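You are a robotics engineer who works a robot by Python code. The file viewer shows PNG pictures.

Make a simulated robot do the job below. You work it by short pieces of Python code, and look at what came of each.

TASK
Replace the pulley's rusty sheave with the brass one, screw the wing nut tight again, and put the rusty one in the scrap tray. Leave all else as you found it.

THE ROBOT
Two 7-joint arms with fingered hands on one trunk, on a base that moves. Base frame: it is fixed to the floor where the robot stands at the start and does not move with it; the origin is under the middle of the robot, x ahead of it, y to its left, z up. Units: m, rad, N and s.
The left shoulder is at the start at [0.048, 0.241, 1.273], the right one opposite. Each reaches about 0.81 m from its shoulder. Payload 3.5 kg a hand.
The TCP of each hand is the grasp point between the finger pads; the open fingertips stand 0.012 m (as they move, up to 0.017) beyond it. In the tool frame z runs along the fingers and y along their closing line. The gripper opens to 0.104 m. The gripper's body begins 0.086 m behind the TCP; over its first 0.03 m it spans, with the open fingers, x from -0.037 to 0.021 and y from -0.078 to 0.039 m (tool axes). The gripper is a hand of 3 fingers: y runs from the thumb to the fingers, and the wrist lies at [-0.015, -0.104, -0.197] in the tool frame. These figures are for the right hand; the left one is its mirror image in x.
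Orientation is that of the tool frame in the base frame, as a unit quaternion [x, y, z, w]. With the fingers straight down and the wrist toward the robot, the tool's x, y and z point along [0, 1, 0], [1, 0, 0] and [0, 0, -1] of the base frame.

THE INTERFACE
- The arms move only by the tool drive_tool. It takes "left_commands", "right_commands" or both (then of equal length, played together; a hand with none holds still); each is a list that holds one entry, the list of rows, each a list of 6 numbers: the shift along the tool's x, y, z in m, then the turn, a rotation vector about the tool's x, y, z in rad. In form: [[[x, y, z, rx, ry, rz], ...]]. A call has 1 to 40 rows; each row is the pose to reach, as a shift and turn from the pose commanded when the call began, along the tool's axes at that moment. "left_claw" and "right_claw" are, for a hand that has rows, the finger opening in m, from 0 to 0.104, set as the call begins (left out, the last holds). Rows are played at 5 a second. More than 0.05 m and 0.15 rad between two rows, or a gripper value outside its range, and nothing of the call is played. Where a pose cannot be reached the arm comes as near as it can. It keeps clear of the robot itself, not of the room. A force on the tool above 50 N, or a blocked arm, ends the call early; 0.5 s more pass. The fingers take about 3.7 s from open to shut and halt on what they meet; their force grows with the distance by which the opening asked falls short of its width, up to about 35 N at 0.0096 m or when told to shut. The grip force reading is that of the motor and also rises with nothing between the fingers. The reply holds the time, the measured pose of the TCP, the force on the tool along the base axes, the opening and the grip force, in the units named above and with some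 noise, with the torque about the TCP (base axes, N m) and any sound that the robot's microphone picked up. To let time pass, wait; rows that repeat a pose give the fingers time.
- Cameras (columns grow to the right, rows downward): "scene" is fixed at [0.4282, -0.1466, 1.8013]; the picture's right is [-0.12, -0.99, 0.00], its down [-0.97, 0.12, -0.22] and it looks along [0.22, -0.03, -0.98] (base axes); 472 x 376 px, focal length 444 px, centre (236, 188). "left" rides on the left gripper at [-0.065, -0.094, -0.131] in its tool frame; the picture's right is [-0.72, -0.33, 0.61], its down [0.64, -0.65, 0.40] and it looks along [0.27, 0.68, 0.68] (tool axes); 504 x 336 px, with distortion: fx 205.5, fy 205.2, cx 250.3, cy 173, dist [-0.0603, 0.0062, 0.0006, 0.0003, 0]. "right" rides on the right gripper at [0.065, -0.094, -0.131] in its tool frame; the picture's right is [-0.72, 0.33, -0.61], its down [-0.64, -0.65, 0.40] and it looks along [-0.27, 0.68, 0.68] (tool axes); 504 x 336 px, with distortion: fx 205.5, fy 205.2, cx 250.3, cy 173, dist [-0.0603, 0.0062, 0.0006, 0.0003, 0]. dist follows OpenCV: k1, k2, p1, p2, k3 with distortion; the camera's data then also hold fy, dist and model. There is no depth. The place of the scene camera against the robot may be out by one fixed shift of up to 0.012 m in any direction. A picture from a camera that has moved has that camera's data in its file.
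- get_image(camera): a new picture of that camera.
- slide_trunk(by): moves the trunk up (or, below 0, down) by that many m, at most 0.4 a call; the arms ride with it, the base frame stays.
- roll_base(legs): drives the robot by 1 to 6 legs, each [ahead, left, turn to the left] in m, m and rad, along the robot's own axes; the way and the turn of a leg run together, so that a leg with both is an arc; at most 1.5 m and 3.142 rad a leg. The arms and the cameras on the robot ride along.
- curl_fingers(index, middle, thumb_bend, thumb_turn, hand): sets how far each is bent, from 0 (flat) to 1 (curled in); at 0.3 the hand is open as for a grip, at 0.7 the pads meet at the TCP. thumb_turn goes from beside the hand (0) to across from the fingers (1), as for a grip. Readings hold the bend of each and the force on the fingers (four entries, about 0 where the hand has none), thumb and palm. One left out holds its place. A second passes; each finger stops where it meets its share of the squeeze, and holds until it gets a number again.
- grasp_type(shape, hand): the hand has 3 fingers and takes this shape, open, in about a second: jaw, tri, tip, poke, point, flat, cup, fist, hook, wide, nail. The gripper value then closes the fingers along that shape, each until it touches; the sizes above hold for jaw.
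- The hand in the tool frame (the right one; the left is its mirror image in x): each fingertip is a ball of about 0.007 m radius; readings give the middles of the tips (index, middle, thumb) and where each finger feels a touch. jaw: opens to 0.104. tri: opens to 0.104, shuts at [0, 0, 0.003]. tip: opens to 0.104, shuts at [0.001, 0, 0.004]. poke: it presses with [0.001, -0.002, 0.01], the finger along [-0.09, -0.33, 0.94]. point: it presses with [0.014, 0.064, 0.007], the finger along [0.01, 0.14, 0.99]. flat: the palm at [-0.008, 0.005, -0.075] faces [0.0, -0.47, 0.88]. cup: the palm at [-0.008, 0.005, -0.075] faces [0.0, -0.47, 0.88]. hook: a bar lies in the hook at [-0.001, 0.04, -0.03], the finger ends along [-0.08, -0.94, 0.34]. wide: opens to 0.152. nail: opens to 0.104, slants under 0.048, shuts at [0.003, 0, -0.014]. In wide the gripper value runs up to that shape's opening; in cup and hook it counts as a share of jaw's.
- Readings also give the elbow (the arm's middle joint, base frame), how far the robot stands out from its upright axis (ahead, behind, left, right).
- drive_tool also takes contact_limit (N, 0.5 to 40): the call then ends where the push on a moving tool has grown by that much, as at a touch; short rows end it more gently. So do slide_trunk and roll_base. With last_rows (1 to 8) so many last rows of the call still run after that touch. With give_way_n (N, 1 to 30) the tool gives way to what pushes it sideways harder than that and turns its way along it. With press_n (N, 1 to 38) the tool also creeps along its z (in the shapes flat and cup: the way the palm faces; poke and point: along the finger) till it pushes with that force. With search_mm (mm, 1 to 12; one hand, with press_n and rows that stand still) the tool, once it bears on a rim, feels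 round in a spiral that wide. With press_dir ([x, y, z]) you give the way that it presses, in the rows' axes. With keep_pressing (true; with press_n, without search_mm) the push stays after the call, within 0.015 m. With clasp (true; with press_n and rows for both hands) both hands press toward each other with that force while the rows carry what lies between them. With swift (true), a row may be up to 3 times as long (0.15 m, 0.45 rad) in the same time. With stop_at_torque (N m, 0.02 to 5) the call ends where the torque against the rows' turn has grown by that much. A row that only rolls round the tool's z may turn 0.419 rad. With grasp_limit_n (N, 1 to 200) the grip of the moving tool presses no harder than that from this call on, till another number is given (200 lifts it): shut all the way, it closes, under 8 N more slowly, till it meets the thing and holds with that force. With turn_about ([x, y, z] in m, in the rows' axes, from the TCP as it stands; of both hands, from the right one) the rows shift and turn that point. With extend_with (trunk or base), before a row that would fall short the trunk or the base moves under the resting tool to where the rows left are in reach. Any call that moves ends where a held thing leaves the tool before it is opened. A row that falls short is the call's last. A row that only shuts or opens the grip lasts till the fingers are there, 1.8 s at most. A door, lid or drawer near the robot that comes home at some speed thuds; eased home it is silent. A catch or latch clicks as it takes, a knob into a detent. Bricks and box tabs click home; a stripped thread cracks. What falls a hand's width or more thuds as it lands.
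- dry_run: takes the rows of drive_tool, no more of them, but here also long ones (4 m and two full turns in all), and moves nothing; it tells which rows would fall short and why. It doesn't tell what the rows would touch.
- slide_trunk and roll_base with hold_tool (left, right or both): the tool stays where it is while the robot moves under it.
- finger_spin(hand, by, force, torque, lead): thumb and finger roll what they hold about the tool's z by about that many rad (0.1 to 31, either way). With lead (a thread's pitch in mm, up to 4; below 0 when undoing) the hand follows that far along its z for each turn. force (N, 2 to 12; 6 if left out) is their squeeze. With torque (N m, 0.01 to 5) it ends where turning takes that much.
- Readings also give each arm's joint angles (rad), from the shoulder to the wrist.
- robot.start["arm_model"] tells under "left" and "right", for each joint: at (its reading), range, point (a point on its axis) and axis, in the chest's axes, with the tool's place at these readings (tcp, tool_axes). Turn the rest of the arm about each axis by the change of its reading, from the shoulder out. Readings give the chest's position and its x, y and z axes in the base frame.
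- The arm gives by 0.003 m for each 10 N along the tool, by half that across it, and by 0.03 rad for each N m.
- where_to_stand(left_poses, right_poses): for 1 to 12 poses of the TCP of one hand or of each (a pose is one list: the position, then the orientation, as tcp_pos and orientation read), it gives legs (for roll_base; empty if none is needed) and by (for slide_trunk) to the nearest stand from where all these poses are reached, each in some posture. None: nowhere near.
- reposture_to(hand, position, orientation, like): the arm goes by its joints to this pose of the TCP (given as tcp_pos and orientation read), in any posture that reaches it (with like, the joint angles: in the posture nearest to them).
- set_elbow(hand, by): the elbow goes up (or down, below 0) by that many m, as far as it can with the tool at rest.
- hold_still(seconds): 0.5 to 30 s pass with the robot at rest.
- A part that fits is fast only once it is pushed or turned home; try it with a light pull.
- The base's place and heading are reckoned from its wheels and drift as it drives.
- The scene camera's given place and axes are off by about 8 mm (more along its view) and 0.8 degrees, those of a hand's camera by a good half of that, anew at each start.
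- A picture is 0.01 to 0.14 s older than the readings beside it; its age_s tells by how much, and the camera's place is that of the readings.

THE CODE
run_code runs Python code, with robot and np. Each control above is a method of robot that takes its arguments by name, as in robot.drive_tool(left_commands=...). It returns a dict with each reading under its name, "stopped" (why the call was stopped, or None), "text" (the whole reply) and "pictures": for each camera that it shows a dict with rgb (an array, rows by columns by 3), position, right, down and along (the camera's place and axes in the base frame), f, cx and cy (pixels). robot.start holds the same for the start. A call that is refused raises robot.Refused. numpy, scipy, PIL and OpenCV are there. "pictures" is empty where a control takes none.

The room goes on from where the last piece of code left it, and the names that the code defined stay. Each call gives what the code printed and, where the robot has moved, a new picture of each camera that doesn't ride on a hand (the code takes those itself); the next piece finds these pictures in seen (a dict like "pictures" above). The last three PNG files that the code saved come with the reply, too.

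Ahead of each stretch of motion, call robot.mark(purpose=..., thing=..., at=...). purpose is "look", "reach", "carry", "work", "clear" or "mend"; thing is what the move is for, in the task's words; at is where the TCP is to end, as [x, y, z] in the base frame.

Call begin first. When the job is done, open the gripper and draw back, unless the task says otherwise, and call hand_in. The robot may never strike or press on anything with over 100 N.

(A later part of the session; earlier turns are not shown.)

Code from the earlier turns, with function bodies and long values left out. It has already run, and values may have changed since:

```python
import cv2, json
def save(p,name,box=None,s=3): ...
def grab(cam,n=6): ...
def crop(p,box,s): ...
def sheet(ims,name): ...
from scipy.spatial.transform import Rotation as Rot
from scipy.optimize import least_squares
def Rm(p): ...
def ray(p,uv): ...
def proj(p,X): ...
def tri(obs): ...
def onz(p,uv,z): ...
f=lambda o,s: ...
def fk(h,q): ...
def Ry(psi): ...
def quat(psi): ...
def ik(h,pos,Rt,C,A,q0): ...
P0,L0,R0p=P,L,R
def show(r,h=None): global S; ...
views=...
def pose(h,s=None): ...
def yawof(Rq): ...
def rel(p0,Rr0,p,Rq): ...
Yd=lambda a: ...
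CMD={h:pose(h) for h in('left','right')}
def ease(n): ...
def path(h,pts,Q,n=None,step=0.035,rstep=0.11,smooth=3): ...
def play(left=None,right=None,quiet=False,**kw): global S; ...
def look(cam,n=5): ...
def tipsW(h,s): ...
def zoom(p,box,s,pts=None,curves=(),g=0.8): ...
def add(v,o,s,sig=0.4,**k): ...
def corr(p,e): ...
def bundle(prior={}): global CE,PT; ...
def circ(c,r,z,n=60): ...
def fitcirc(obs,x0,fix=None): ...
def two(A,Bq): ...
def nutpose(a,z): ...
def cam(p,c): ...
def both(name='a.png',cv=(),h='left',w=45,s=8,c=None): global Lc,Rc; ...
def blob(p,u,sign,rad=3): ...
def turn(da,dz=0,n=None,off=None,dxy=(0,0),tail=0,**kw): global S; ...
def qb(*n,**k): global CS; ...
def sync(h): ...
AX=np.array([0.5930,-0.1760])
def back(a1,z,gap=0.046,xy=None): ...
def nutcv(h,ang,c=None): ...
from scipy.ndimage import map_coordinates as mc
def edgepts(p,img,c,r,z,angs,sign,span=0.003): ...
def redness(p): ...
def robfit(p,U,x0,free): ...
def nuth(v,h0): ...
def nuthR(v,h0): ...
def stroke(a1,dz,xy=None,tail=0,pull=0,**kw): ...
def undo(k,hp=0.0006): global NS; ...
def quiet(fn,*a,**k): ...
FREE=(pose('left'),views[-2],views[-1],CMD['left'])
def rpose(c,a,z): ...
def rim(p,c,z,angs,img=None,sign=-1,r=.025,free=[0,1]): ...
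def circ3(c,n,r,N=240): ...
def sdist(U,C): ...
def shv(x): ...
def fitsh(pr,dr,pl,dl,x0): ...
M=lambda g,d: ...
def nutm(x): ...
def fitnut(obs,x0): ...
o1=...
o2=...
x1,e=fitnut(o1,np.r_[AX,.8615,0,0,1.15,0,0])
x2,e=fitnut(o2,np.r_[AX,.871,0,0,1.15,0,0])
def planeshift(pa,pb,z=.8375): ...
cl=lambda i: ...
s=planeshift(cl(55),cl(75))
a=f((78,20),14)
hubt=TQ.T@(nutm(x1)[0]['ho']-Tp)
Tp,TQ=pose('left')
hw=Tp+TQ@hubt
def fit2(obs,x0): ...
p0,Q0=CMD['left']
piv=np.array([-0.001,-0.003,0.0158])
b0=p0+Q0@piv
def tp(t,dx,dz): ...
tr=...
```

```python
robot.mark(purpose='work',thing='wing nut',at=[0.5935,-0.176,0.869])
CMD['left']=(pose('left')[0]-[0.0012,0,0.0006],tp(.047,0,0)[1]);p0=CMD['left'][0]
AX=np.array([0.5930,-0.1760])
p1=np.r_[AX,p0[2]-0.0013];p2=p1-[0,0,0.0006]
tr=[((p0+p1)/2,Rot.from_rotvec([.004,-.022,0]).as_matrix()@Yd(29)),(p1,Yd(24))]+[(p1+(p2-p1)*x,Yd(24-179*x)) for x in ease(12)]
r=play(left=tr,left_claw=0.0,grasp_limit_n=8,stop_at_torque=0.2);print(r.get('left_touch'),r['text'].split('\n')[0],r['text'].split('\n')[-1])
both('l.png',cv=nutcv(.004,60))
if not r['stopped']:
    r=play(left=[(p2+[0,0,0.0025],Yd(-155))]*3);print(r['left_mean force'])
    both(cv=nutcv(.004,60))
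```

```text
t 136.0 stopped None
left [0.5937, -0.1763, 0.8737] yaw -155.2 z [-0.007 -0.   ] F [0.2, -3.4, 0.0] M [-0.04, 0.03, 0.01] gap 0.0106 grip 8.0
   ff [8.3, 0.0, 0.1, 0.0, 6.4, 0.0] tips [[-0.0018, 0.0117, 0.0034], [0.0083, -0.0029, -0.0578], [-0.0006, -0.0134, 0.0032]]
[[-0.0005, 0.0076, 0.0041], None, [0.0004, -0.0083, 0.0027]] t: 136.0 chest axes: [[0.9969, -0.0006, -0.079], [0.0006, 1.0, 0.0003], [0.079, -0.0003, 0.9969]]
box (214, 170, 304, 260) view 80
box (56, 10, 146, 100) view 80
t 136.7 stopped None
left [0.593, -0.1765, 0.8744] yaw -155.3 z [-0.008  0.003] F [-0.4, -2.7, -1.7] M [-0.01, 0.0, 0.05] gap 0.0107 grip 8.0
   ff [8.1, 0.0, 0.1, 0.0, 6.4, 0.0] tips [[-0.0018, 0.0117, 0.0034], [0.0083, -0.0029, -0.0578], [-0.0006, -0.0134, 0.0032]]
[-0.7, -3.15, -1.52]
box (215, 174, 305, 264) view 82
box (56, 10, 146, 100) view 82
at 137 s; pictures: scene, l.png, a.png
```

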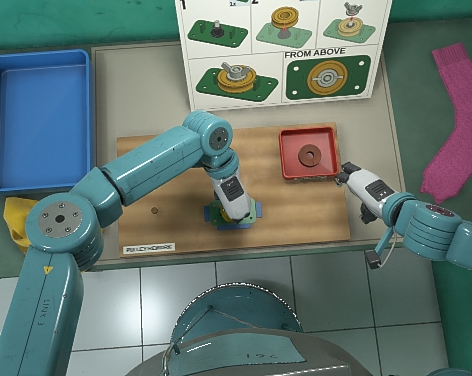

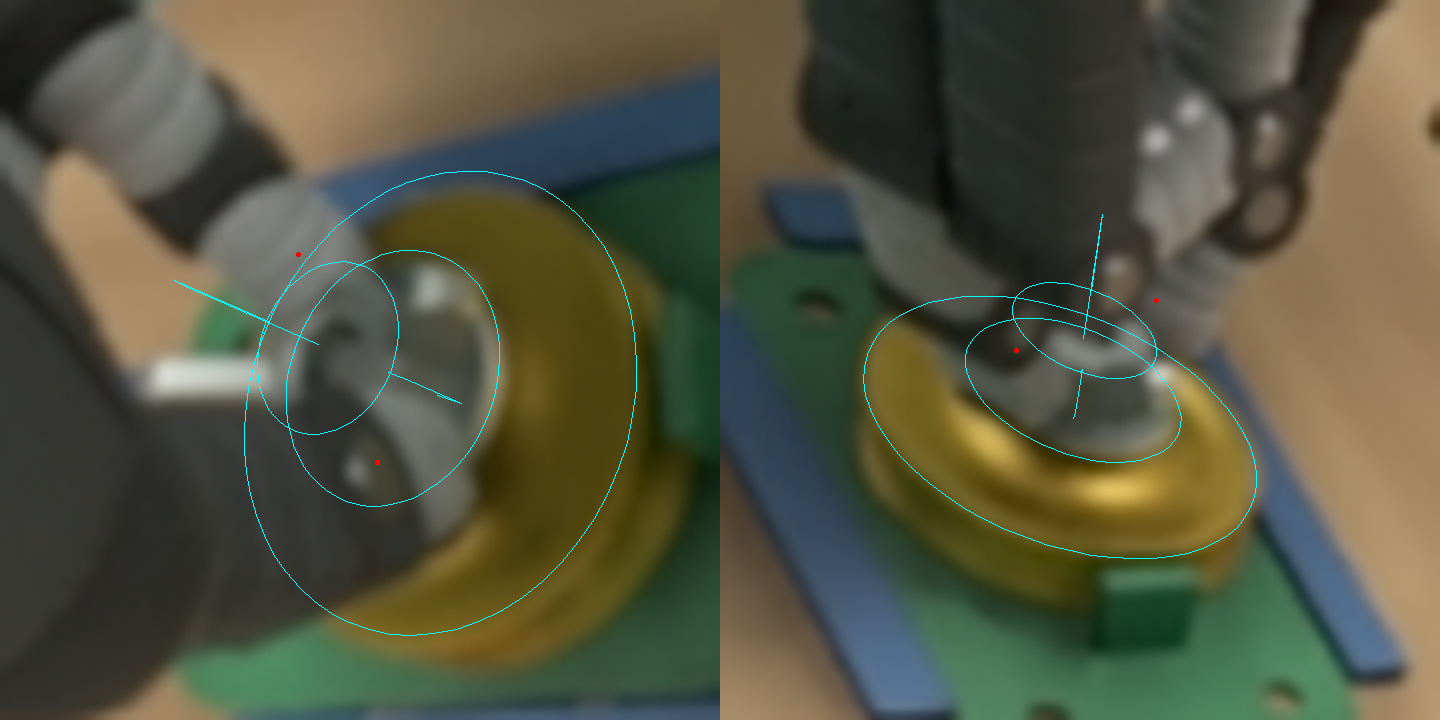

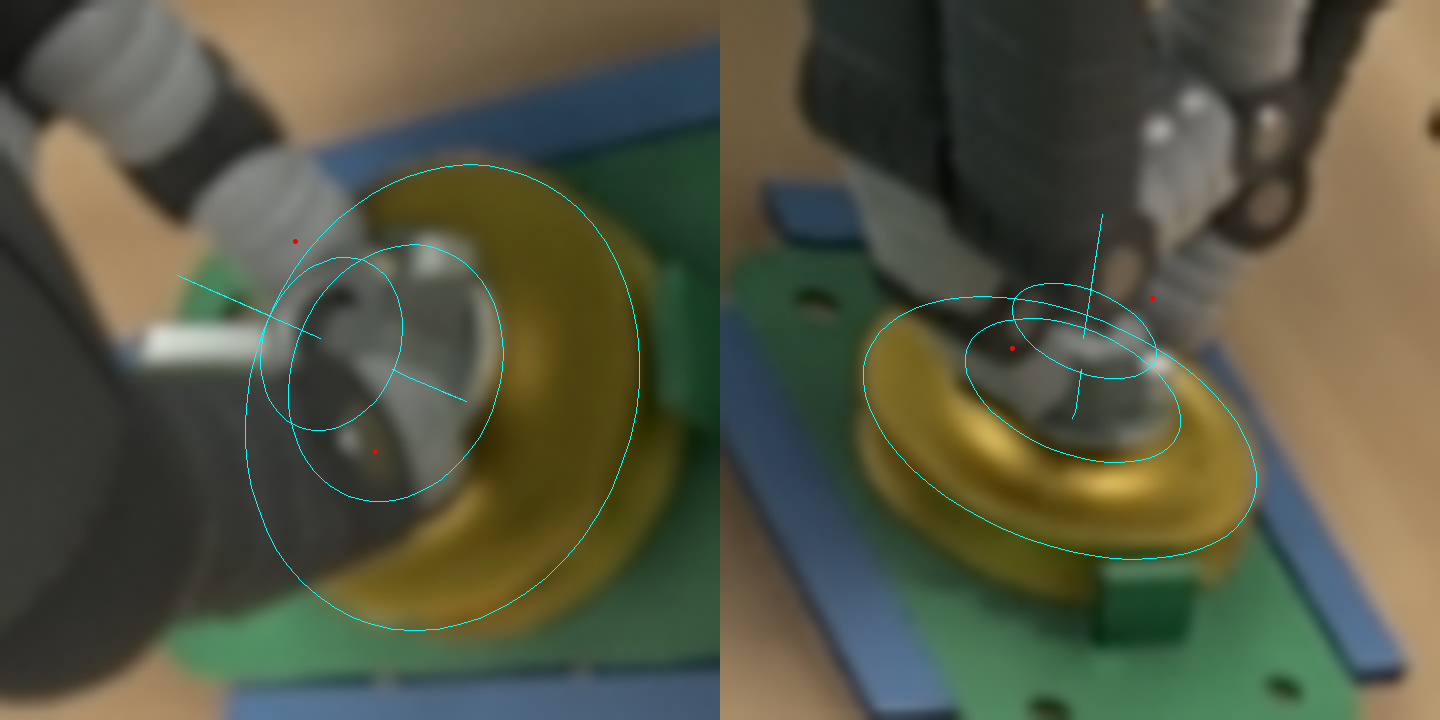

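```python
def back(a1,z,gap=0.046,xy=None,lead=(0.004,0.02)):
    p0,Q0=CMD['left'];a0=yawof(Q0);n=int(np.ceil(abs(a1-a0)/19));u=np.r_[lead,lead[-1]+(1-lead[-1])*ease(n)]
    p1=np.r_[AX if xy is None else xy,z]
    return play(left=[(p0+(p1-p0)*min(1,(i+1)/2),Yd(a0+(a1-a0)*x)) for i,x in enumerate(u)],left_claw=gap)
def push(a1,dz,deg=18,gap=0.015,**kw):
    p0,Q0=CMD['left'];a0=yawof(Q0);n=int(np.ceil(abs(a1-a0)/deg));u=np.r_[0,ease(n)]
    r=play(left=[(p0+np.array([0,0,dz])*x,Yd(a0+(a1-a0)*x)) for x in u],left_claw=gap,**kw)
    print('   touch',r.get('left_touch'),r['left_finger forces'])
    ex=[l for l in r['text'].split('\n') if not l.startswith(('t:','left_','right','trunk','robot x','stands','chest','left joints'))]
    if ex:print('   >>',ex)
    return r
AX=np.array([0.5928,-0.1766])
def two_():
    r=back(-30,0.8718,lead=(0.002,0.01,0.03,0.07));both('l.png',cv=nutcv(.004,98)[3:])
    r=push(-160,-0.0003,stop_at_torque=0.2)
    if not r['stopped']:
        r=back(33,0.8714);both(cv=nutcv(.0037,-11)[3:])
quiet(two_)
```

```text
t 139.5 stopped None
left [0.5926, -0.1769, 0.8743] yaw -29.7 z [-0.009 -0.001] F [0.6, 0.9, 0.3] M [0.0, -0.01, -0.01] gap 0.047 grip 0.0
t 143.4 stopped None
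left [0.593, -0.177, 0.8709] yaw -159.9 z [-0.005 -0.004] F [-0.8, -0.4, 3.0] M [0.0, 0.01, 0.04] gap 0.0153 grip 2.6
   touch [[-0.0015, 0.0095, 0.0046], None, [0.0024, -0.0092, 0.0034]] [4.3, 0.0, 0.0, 0.0, 3.3, 0.0]
t 146.5 stopped None
left [0.5923, -0.1765, 0.8714] yaw 33.2 z [-0.007 -0.001] F [-0.9, 0.0, 1.1] M [0.0, -0.01, -0.02] gap 0.0461 grip 0.0
at 147 s; pictures: scene, l.png, a.png
```

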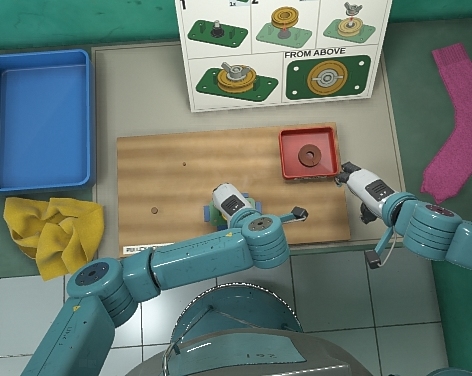

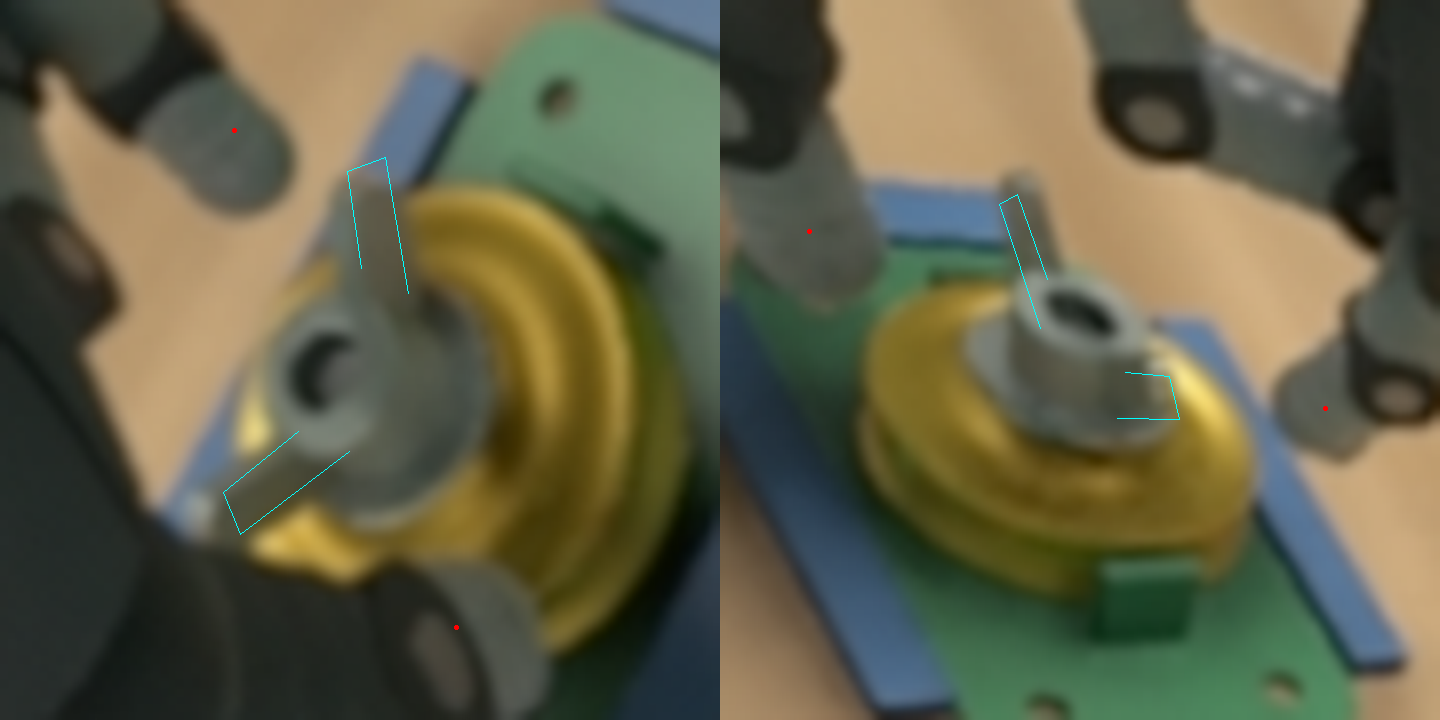

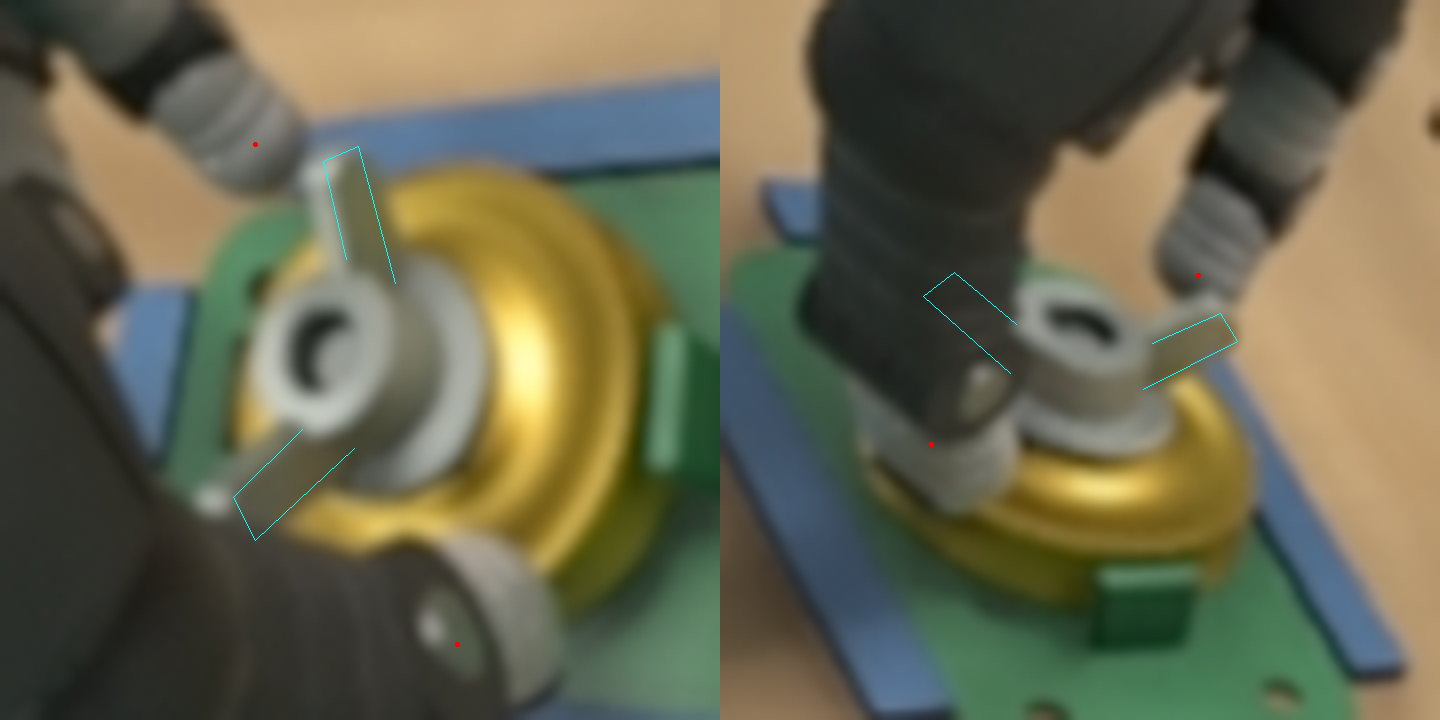

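```python
def yel(p):
    I=p['rgb']+1;return (I[...,0]-I[...,2])/(I[...,0]+I[...,2])
def nuthR2(v,h0):
    p=cam(v['p'],'right');I=yel(p)
    ref=redness(views[25]['p']).astype('float32');g=redness(p).astype('float32')
    # follow the plate by its guard post
    t=views[25]['p']['rgb'].mean(2).astype('float32');gg=p['rgb'].mean(2).astype('float32')
    m=np.zeros(g.shape,'uint8');m[84:104,92:134]=1
    w=cv2.findTransformECC(t,gg,np.array([[1,0,-1.5],[0,1,-1]],dtype='float32'),cv2.MOTION_TRANSLATION,(3,100,1e-6),m,1)[1][:,2]
    q=cam(views[25]['p'],'right');q['cx']+=w[0];q['cy']+=w[1]
    V=edgepts(q,I,[.593,-.176],.0134,.8558+h0,np.arange(-110,-40,5),1)
    x,e=robfit(q,V,[.593,-.176,.8558+h0,.0134],[2]);return round(1000*(x[2]-.8558),2),w.round(2)
for i in(77,79,81,83,85):print(i,nuthR2(views[i],.0045))
H=0.004;NT=0
def doup(k,deg=18):
    global H,NT
    for i in range(k):
        r=push(-160,0.0 if NT==0 else -0.0005,deg=deg,gap=0.016,stop_at_torque=0.18);H-=0.00055;NT+=1
        if r['stopped'] or r['left_moment'][2]>0.14:
            both(cv=nutcv(H,-15)[1:2]);break
        r=back(30,0.8688+H);both(cv=nutcv(H,-15)[1:2]);print('NT',NT,'h',nuthR2(views[-1],H))
quiet(doup,3)
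```

```text
77 (np.float64(5.18), array([-0.54, -0.21], dtype=float32))
79 (np.float64(5.13), array([-1.7 , -0.43], dtype=float32))
81 (np.float64(5.74), array([-1.83, -1.21], dtype=float32))
83 (np.float64(4.52), array([-1.84, -0.57], dtype=float32))
85 (np.float64(4.58), array([-1.98, -0.96], dtype=float32))
t 151.0 stopped None
left [0.592, -0.1766, 0.8717] yaw -160.0 z [-0.004  0.001] F [-0.4, -0.9, -0.1] M [-0.03, 0.02, -0.01] gap 0.0161 grip 2.1
   touch [[-0.0032, 0.0099, 0.0057], None, [0.0029, -0.0099, 0.0033]] [2.9, 0.1, 0.0, 0.0, 1.5, 0.0]
t 154.2 stopped None
left [0.5929, -0.1757, 0.8733] yaw 30.3 z [-0.004  0.   ] F [0.5, -0.2, 0.3] M [0.03, 0.01, 0.02] gap 0.0464 grip 0.0
NT 1 h (np.float64(4.23), array([-1.52, -0.2 ], dtype=float32))
t 158.2 stopped None
left [0.5936, -0.1764, 0.873] yaw -160.0 z [-0.007 -0.003] F [0.6, -2.7, -0.2] M [-0.05, -0.01, 0.04] gap 0.0187 grip 3.7
   touch [[-0.004, 0.011, 0.0036], None, [0.0043, -0.0108, 0.0022]] [2.8, 0.0, 0.0, 0.1, 0.5, 0.0]
t 161.2 stopped None
left [0.5934, -0.1765, 0.8718] yaw 30.3 z [-0.005 -0.001] F [-0.1, -0.1, 0.7] M [0.0, 0.01, 0.0] gap 0.0465 grip 0.1
NT 2 h (np.float64(4.28), array([-1.91, -0.26], dtype=float32))
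t 165.3 stopped None
left [0.5927, -0.1768, 0.8716] yaw -160.0 z [-0.004 -0.002] F [1.2, -1.5, 0.0] M [-0.04, -0.02, 0.01] gap 0.0156 grip 1.3
   touch [[-0.0045, 0.011, 0.0037], None, [0.0033, -0.0107, 0.0032]] [2.5, 0.0, 0.1, 0.0, 1.1, 0.0]
t 168.4 stopped None
left [0.5922, -0.1767, 0.872] yaw 30.4 z [-0.006  0.001] F [-0.2, 0.1, 0.1] M [-0.01, 0.0, 0.02] gap 0.046 grip 0.0
NT 3 h (np.float64(3.59), array([-1.86, -0.59], dtype=float32))
at 168 s; pictures: scene, a.png
```

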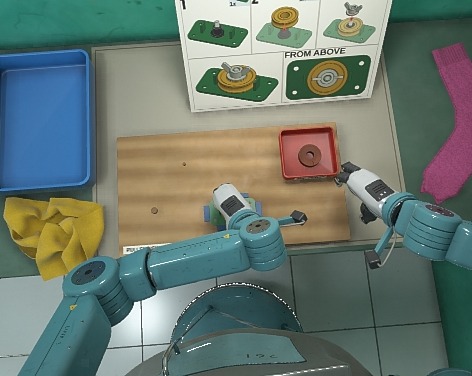

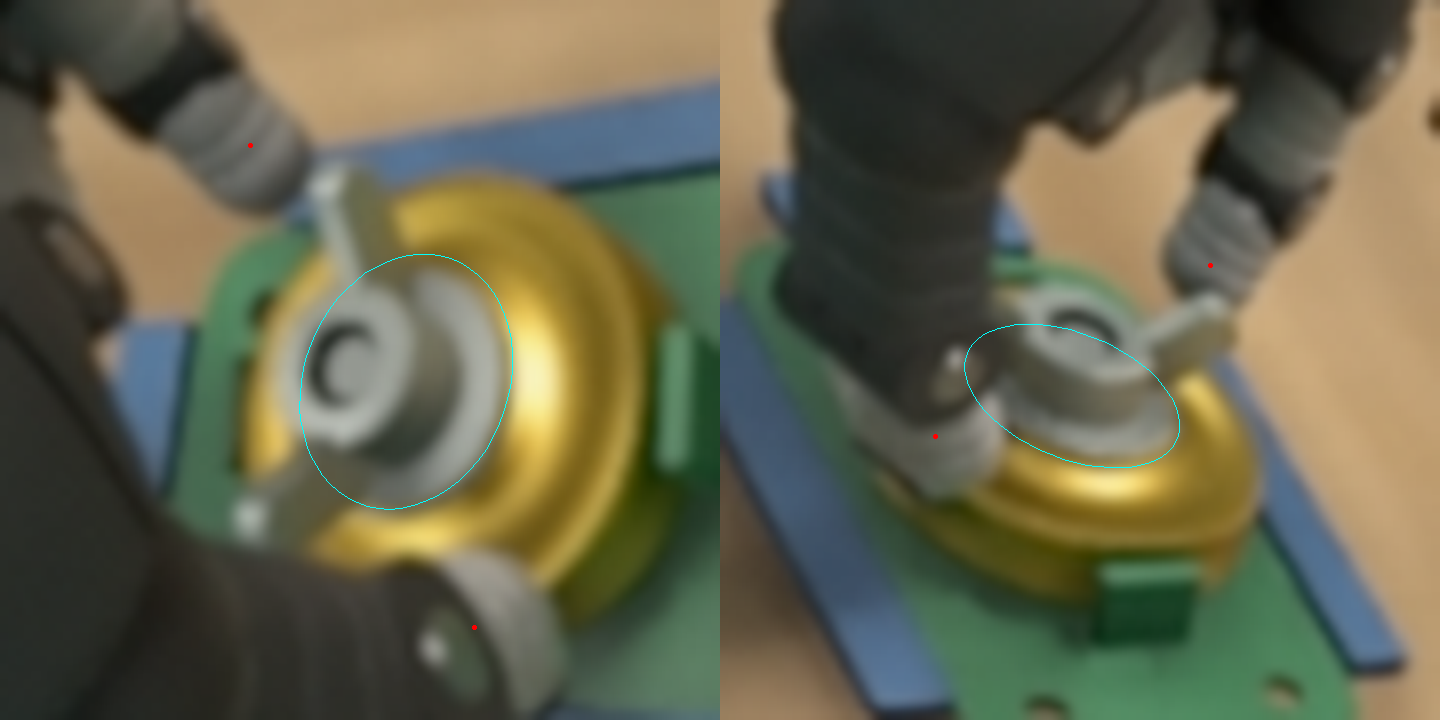

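```python
H=0.0026
quiet(doup,3)
```

```text
t 172.3 stopped None
left [0.5929, -0.1759, 0.8708] yaw -159.9 z [-0.004 -0.002] F [0.6, -2.7, 0.4] M [0.0, 0.02, 0.03] gap 0.0172 grip 2.9
   touch [[-0.0038, 0.0111, 0.0042], None, [0.0012, -0.0091, 0.0028]] [3.3, 0.0, 0.1, 0.1, 1.3, 0.1]
t 175.7 stopped None
left [0.5929, -0.1754, 0.8707] yaw 30.1 z [-0.007  0.004] F [0.9, -0.9, 0.3] M [-0.04, -0.02, -0.01] gap 0.0449 grip 0.1
NT 4 h (np.float64(3.56), array([-1.76, -0.33], dtype=float32))
t 179.4 stopped None
left [0.593, -0.1759, 0.8705] yaw -160.0 z [-0.01   0.002] F [0.5, -2.9, -0.6] M [0.02, -0.01, 0.05] gap 0.018 grip 3.3
   touch [[-0.0037, 0.0099, 0.0028], None, [0.0016, -0.0101, 0.0033]] [3.7, 0.1, 0.0, 0.0, 1.3, 0.1]
t 182.4 stopped None
left [0.5928, -0.1759, 0.8706] yaw 30.0 z [0. 0.] F [-0.5, 0.5, 0.3] M [0.02, 0.01, 0.02] gap 0.0463 grip 0.1
NT 5 h (np.float64(2.95), array([-1.78, -0.52], dtype=float32))
t 186.3 stopped None
left [0.5929, -0.1759, 0.8706] yaw -160.2 z [-0.009  0.001] F [0.9, -1.8, -0.4] M [-0.01, -0.01, 0.02] gap 0.0167 grip 0.6
   touch [[-0.0062, 0.0118, 0.0041], None, None] [2.4, 0.1, 0.0, 0.0, 0.2, 0.0]
t 189.4 stopped None
left [0.5946, -0.1769, 0.8709] yaw 30.2 z [0.    0.004] F [-0.7, -0.9, 0.1] M [0.03, -0.05, -0.03] gap 0.0449 grip 0.0
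NT 6 h (np.float64(2.69), array([-1.75, -0.24], dtype=float32))
at 189 s; pictures: scene, a.png
```

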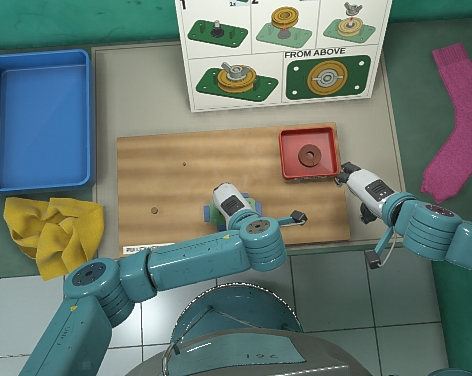

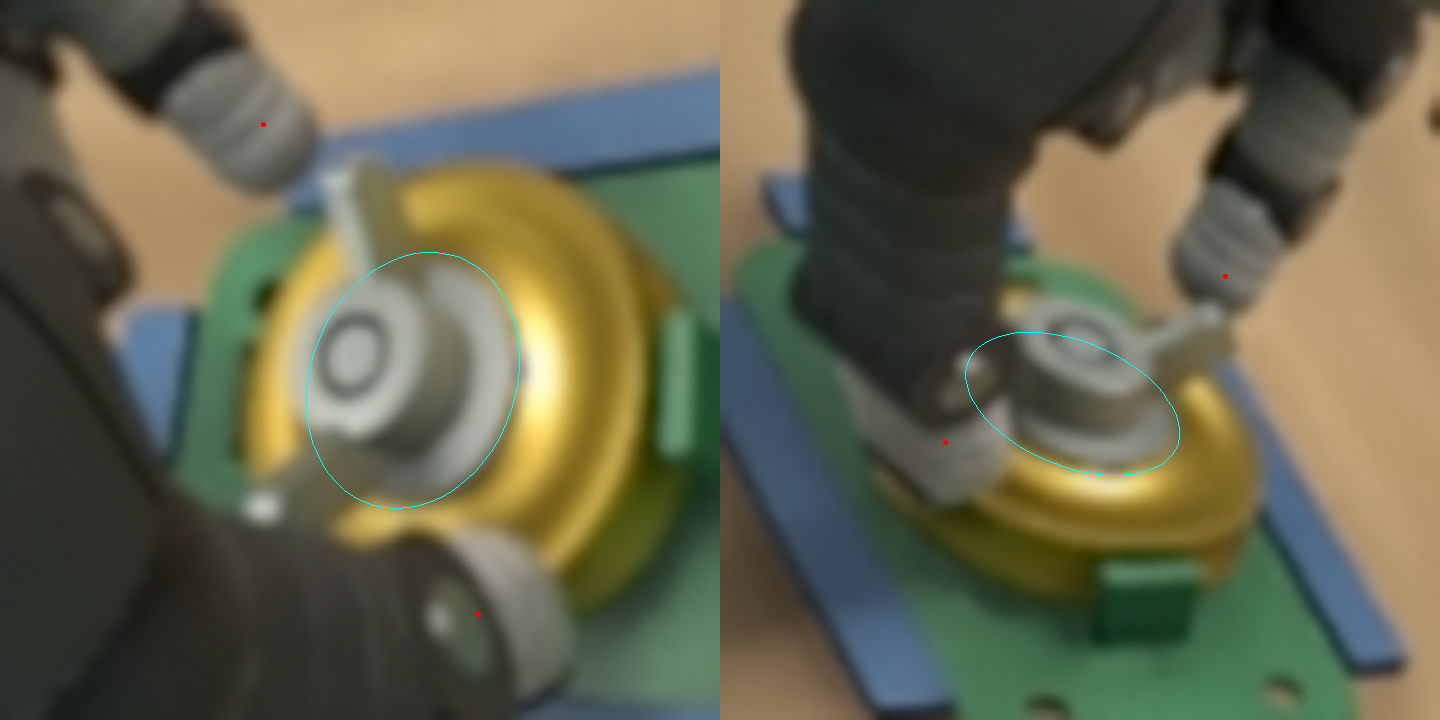

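```python
AX=np.array([0.5924,-0.1771])
def push(a1,dz,deg=18,gap=0.015,**kw):
    p0,Q0=CMD['left'];a0=yawof(Q0);n=int(np.ceil(abs(a1-a0)/deg));u=np.r_[0,ease(n)];d=np.r_[AX-p0[:2],0]
    r=play(left=[(p0+d*min(1,i/2)+np.array([0,0,dz])*x,Yd(a0+(a1-a0)*x)) for i,x in enumerate(u)],left_claw=gap,**kw)
    print('   touch',r.get('left_touch'),r['left_finger forces'],r['left_fingertips'])
    ex=[l for l in r['text'].split('\n') if not l.startswith(('t:','left_','right','trunk','robot x','stands','chest','left joints'))]
    if ex:print('   >>',ex)
    return r
H=0.0015
quiet(doup,2,11)
```

```text
t 193.8 stopped stopped in row 13 (left hand): the torque grew by the amount asked; the commanded pose is now the measured one
left [0.5957, -0.1756, 0.8692] yaw -90.1 z [-0.002  0.002] F [1.2, -0.2, 0.6] M [0.01, -0.02, 0.16] gap 0.017 grip 7.3
   touch [[-0.0043, 0.0129, 0.0047], None, [0.0003, -0.0124, 0.001]] [8.1, 0.0, 0.1, 0.0, 7.1, 0.1] [[-0.0005, 0.0158, 0.0036], [0.0083, -0.0013, -0.0581], [-0.0056, -0.0133, 0.0023]]
   >> ['stopped in row 13 (left hand): the torque grew by the amount asked; the commanded pose is now the measured one']
at 194 s; pictures: scene, a.png
```

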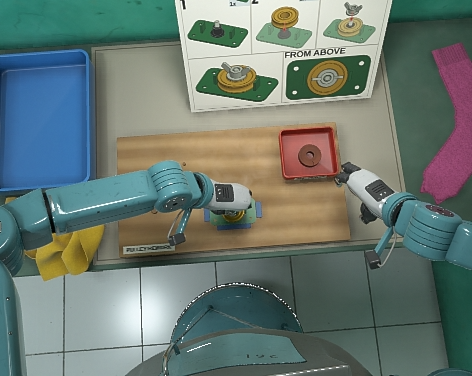

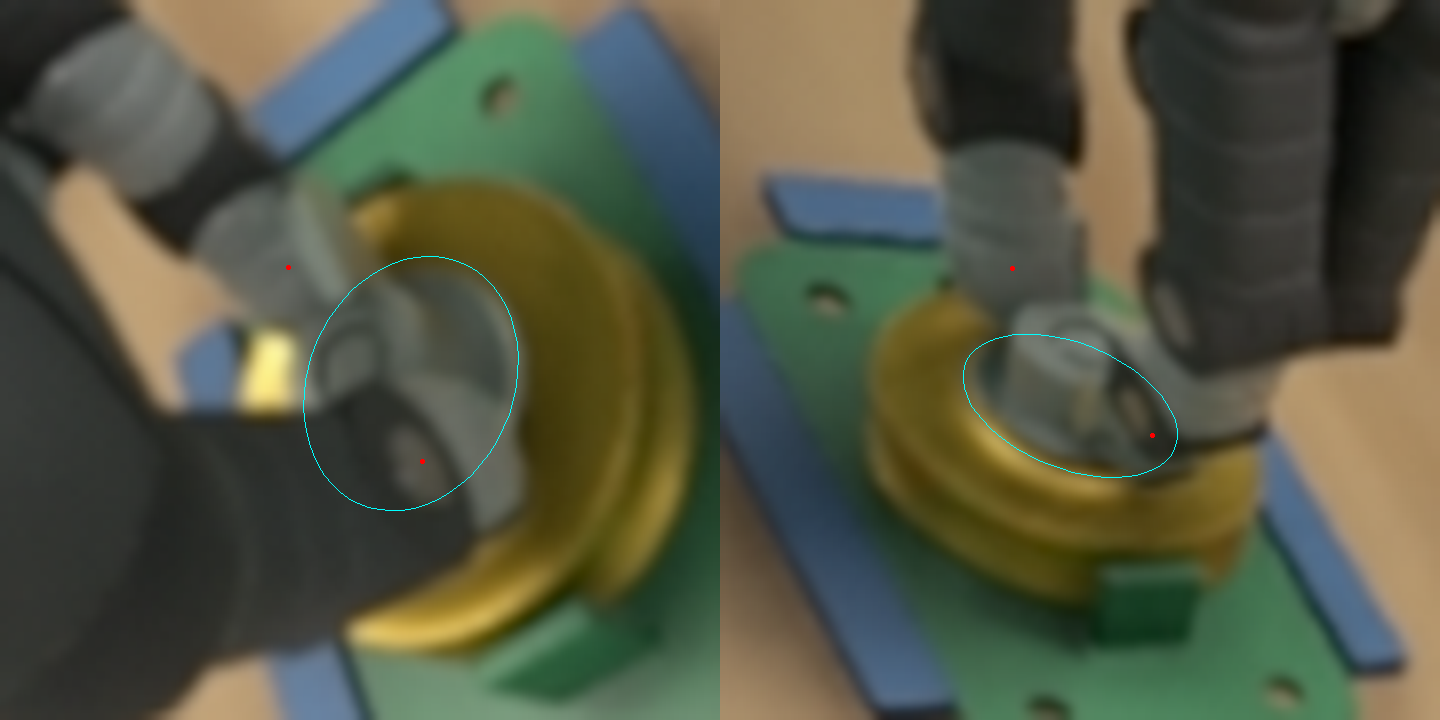

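```python
r=turn(-27,n=9,stop_at_torque=0.27,dxy=(-0.0003,0))
both(w=55,s=6)
```

```text
t 196.4 stopped stopped in row 7 (left hand): the torque grew by the amount asked; the commanded pose is now the measured one
left [0.597, -0.1759, 0.8695] yaw -107.1 z [ 0.002 -0.   ] F [0.9, 0.1, 1.2] M [0.0, 0.0, 0.35] gap 0.0161 grip 7.3
   ff [11.9, 0.1, 0.0, 0.0, 11.0, 0.0] tips [[-0.0005, 0.0158, 0.0036], [0.009, -0.0046, -0.0565], [-0.0094, -0.0125, 0.0025]]
   touch [[-0.0056, 0.0157, 0.0019], None, [-0.005, -0.0137, -0.0015]] R [0.5709, -0.411, 0.9387] base [0.21, -0.1431, 0.002] chest [0.237, -0.1429, 1.2751] allow [1.745, -0.349]
   >> ['stopped in row 7 (left hand): the torque grew by the amount asked; the commanded pose is now the measured one']
box (204, 154, 314, 264) view 102
box (46, 1, 156, 111) view 102
at 196 s; pictures: scene, a.png
```

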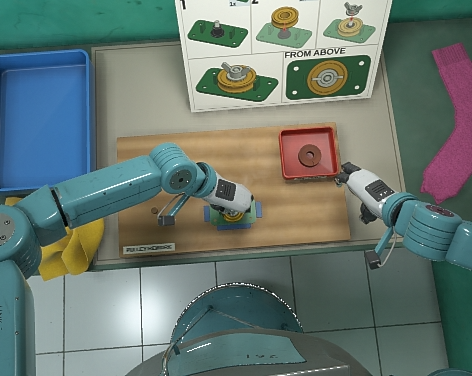

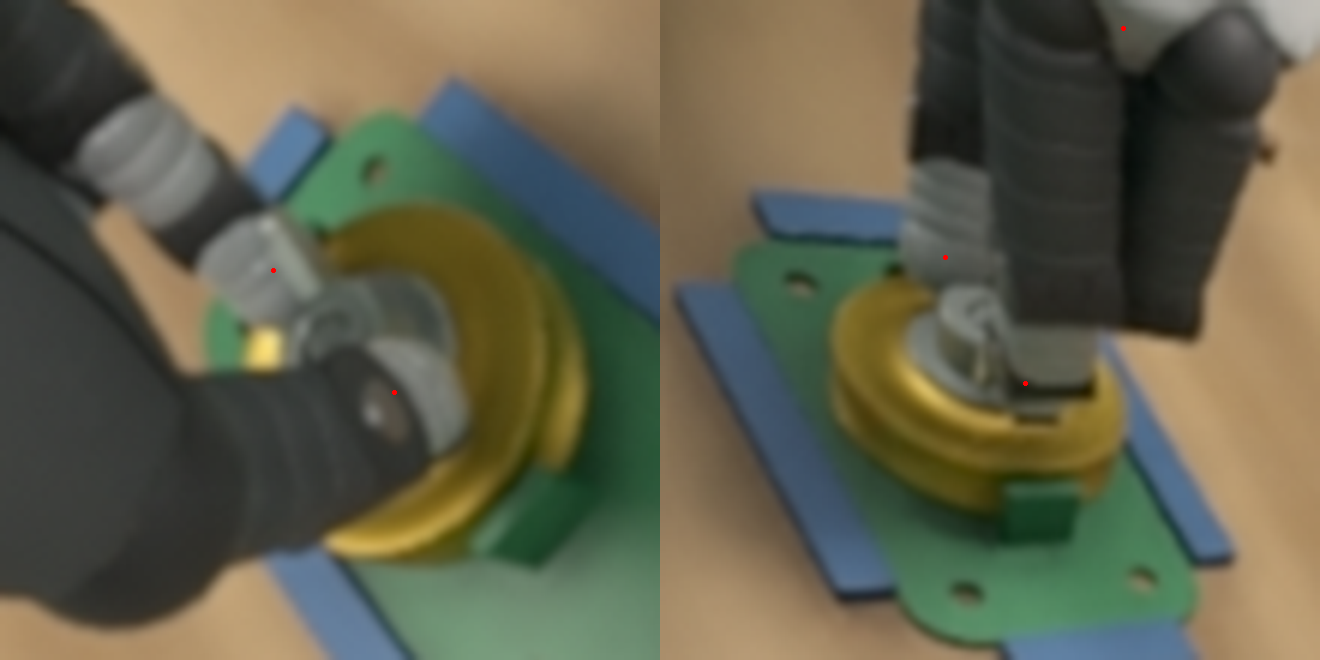

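```python
r=turn(-18,n=7,stop_at_torque=0.17,dxy=(0.001,-0.0003))
both(w=55,s=6)
```

```text
t 197.6 stopped stopped in row 4 (left hand): the torque grew by the amount asked; the commanded pose is now the measured one
left [0.5961, -0.1781, 0.8703] yaw -110.7 z [ 0.004 -0.003] F [0.5, -1.4, -0.2] M [-0.02, -0.02, 0.43] gap 0.0165 grip 1.0
   ff [12.5, 0.0, 0.1, 0.1, 11.6, 0.1] tips [[0.0002, 0.0169, 0.0044], [0.0086, -0.0039, -0.0513], [-0.0111, -0.0139, 0.0024]]
   touch [[-0.0054, 0.0181, 0.0005], None, [-0.0049, -0.0163, -0.003]] R [0.571, -0.4109, 0.9387] base [0.2101, -0.1431, 0.002] chest [0.2371, -0.1428, 1.2751] allow [1.745, -0.349]
   >> ['stopped in row 4 (left hand): the torque grew by the amount asked; the commanded pose is now the measured one']
box (203, 154, 313, 264) view 104
box (46, 1, 156, 111) view 104
at 198 s; pictures: scene, a.png
```

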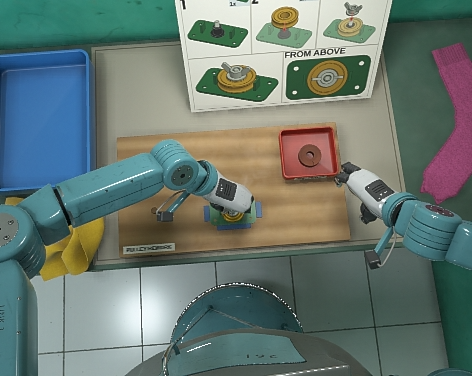

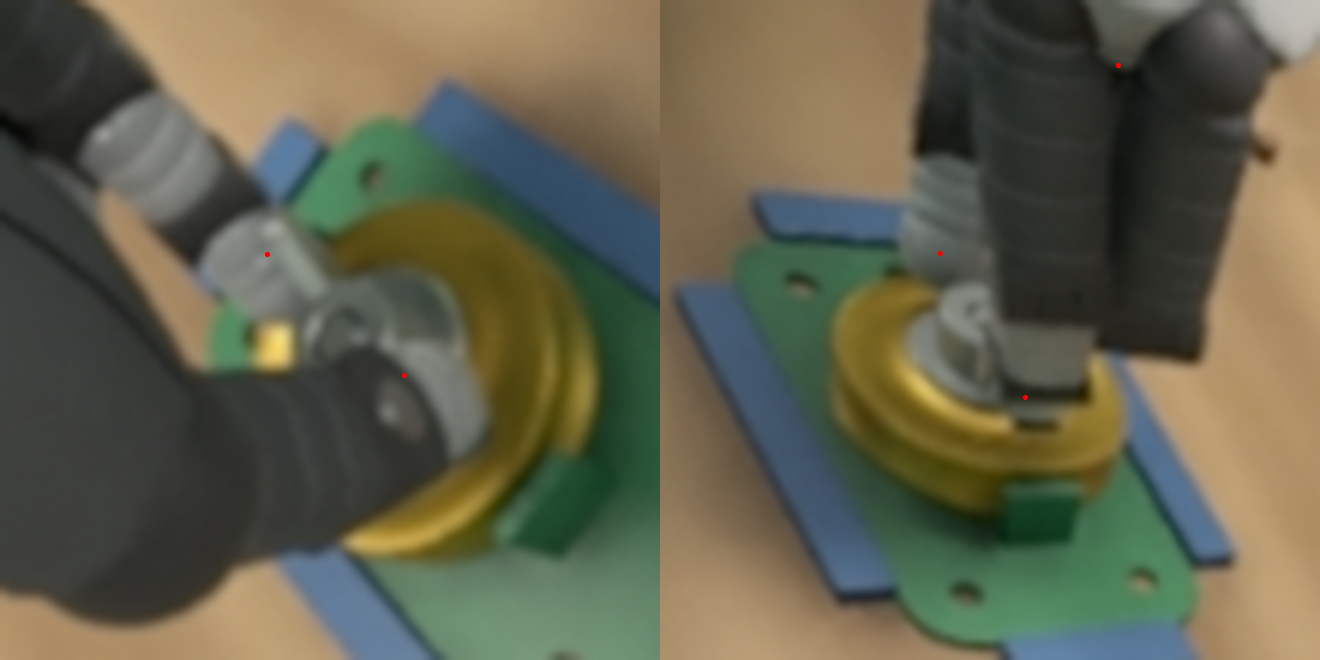

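```python
robot.mark(purpose='clear',thing='wing nut',at=[0.56,-0.06,0.96])
p0,Q0=CMD['left'];c=np.array([0.593,-0.1765,0.8703])
tr=[(p0+(c-p0)*x,Yd(-110.7+30*x)) for x in(.22,.48,.74,1)]
r=play(left=tr)
r=play(left=[(c+[0,0,.001],Yd(-76))]+[(p,Yd(-76+16*x)) for (p,_),x in zip(path('left',[c+[0,0,0.07],[0.56,-0.06,0.96]],Yd(-60),n=9),ease(9))],left_claw=0.07)
both(w=40,s=9,cv=[circ(AX,.0248,.853)])
Ps=grab('scene',8)
sheet([crop(P0,(0,30,472,290),2),crop(Ps,(0,30,472,290),2)],'l.png')
sheet([zoom(views[13]['p'],(62,18,142,98),9),zoom(views[-1]['p'],(61,17,141,97),9)],'r.png')
```

```text
t 198.8 stopped None
left [0.5936, -0.1758, 0.8685] yaw -81.5 z [ 0.004 -0.006] F [-2.3, -1.3, -0.2] M [-0.01, 0.0, 0.01] gap 0.0151 grip 2.7
   ff [3.3, 0.1, 0.0, 0.0, 3.9, 0.1] tips [[-0.0014, 0.0143, 0.0037], [0.0085, -0.0032, -0.0519], [-0.0012, -0.0133, 0.0016]]
t 201.3 stopped None
left [0.5623, -0.0573, 0.9629] yaw -61.3 z [ 0.008 -0.006] F [0.4, 0.2, 0.6] M [0.01, -0.01, -0.01] gap 0.073 grip 0.0
   ff [0.0, 0.0, 0.0, 0.1, 0.1, 0.0] tips [[0.0004, 0.0409, 0.0041], [0.0089, -0.0035, -0.0484], [0.0003, -0.0431, 0.0033]]
box (242, 115, 322, 195) view 106
box (61, 16, 141, 96) view 106
at 201 s; pictures: scene, a.png, l.png, r.png
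```

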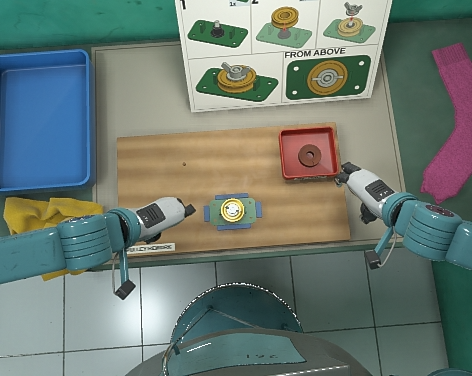

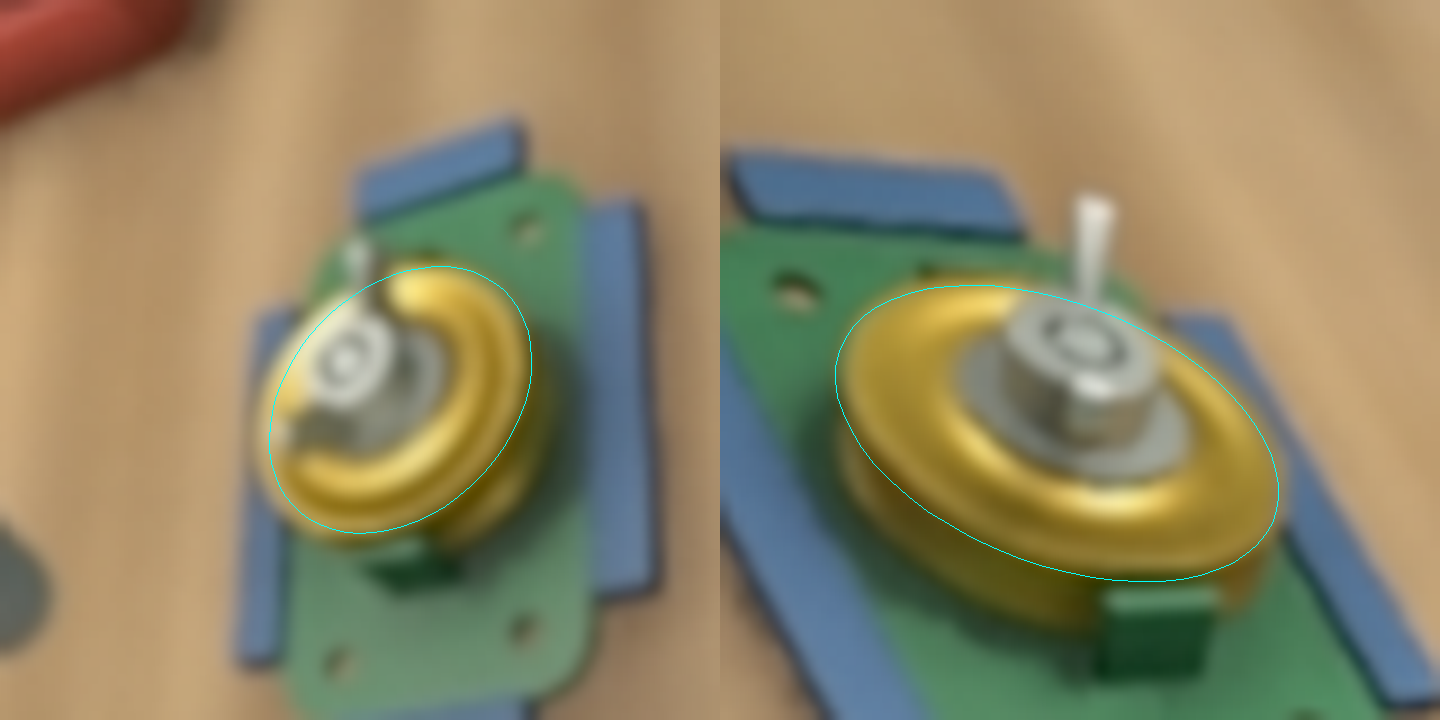

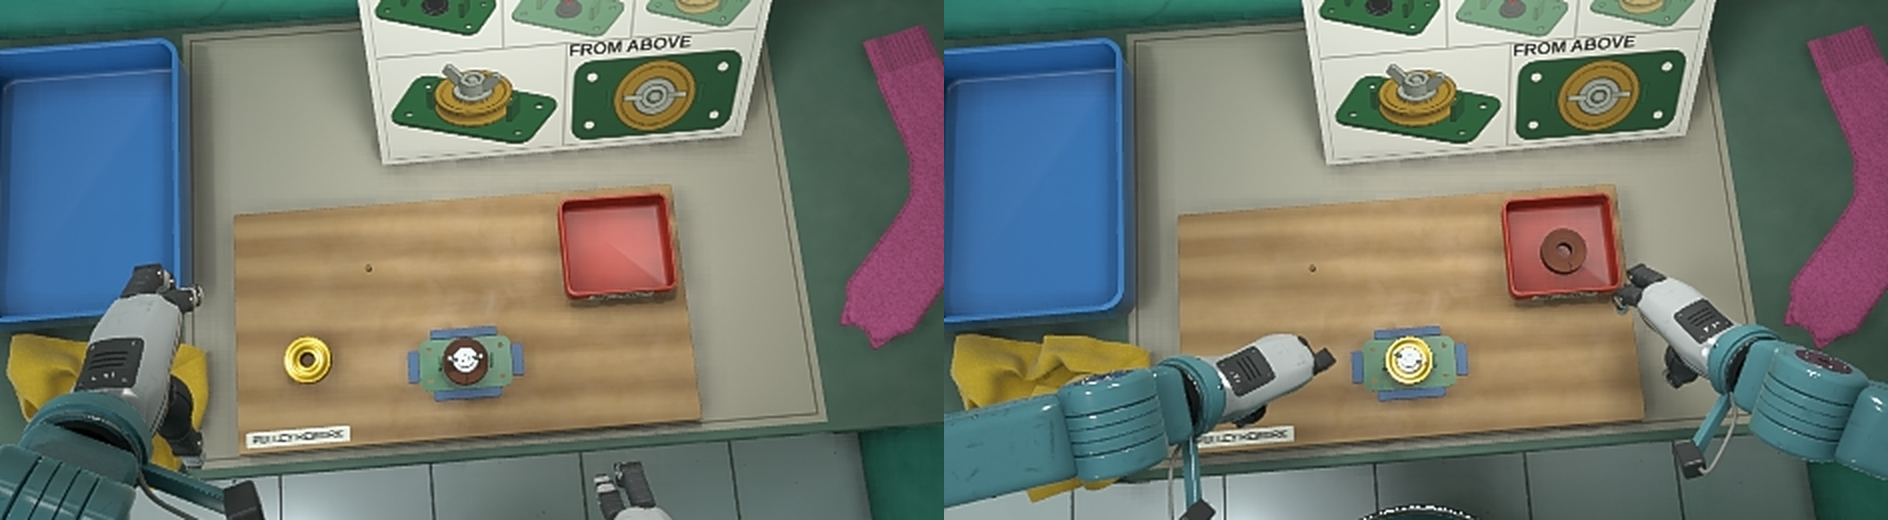

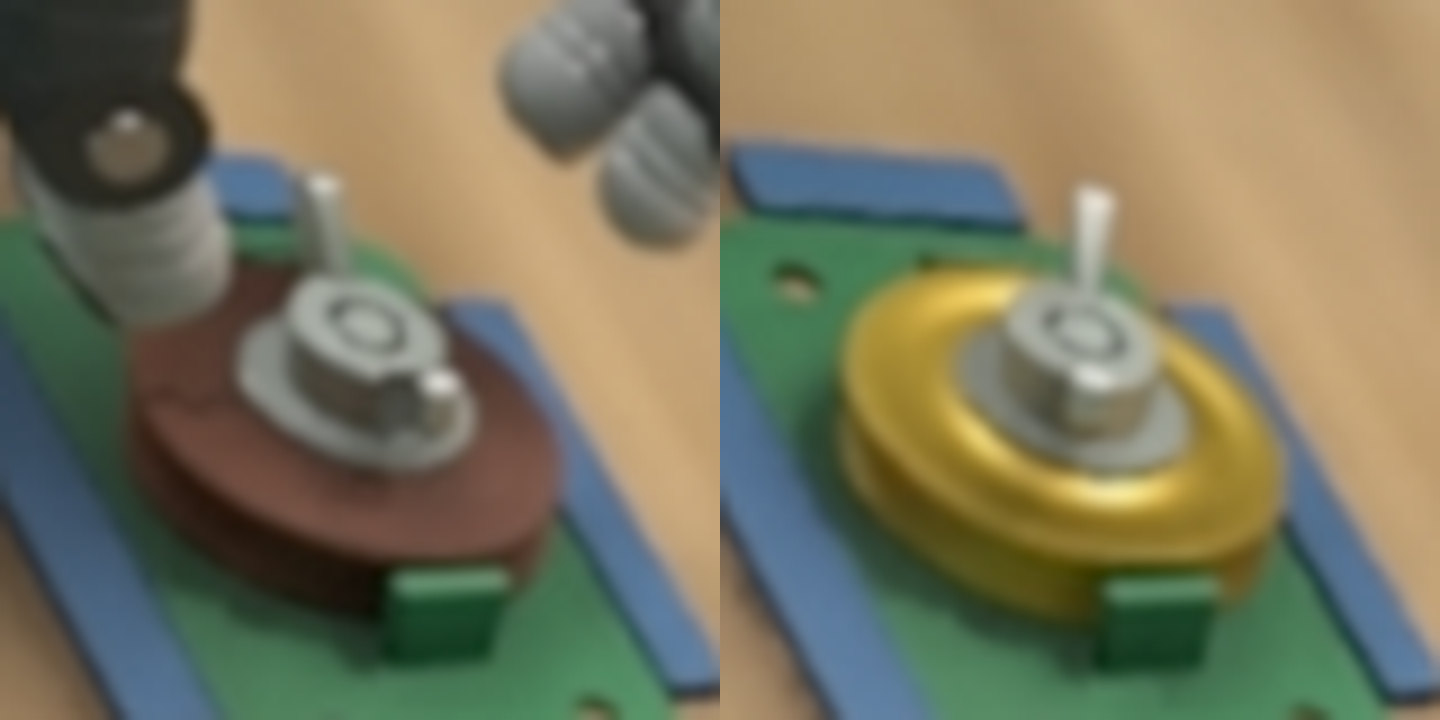

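Request:
hand_in()

```text
Handed in.
```

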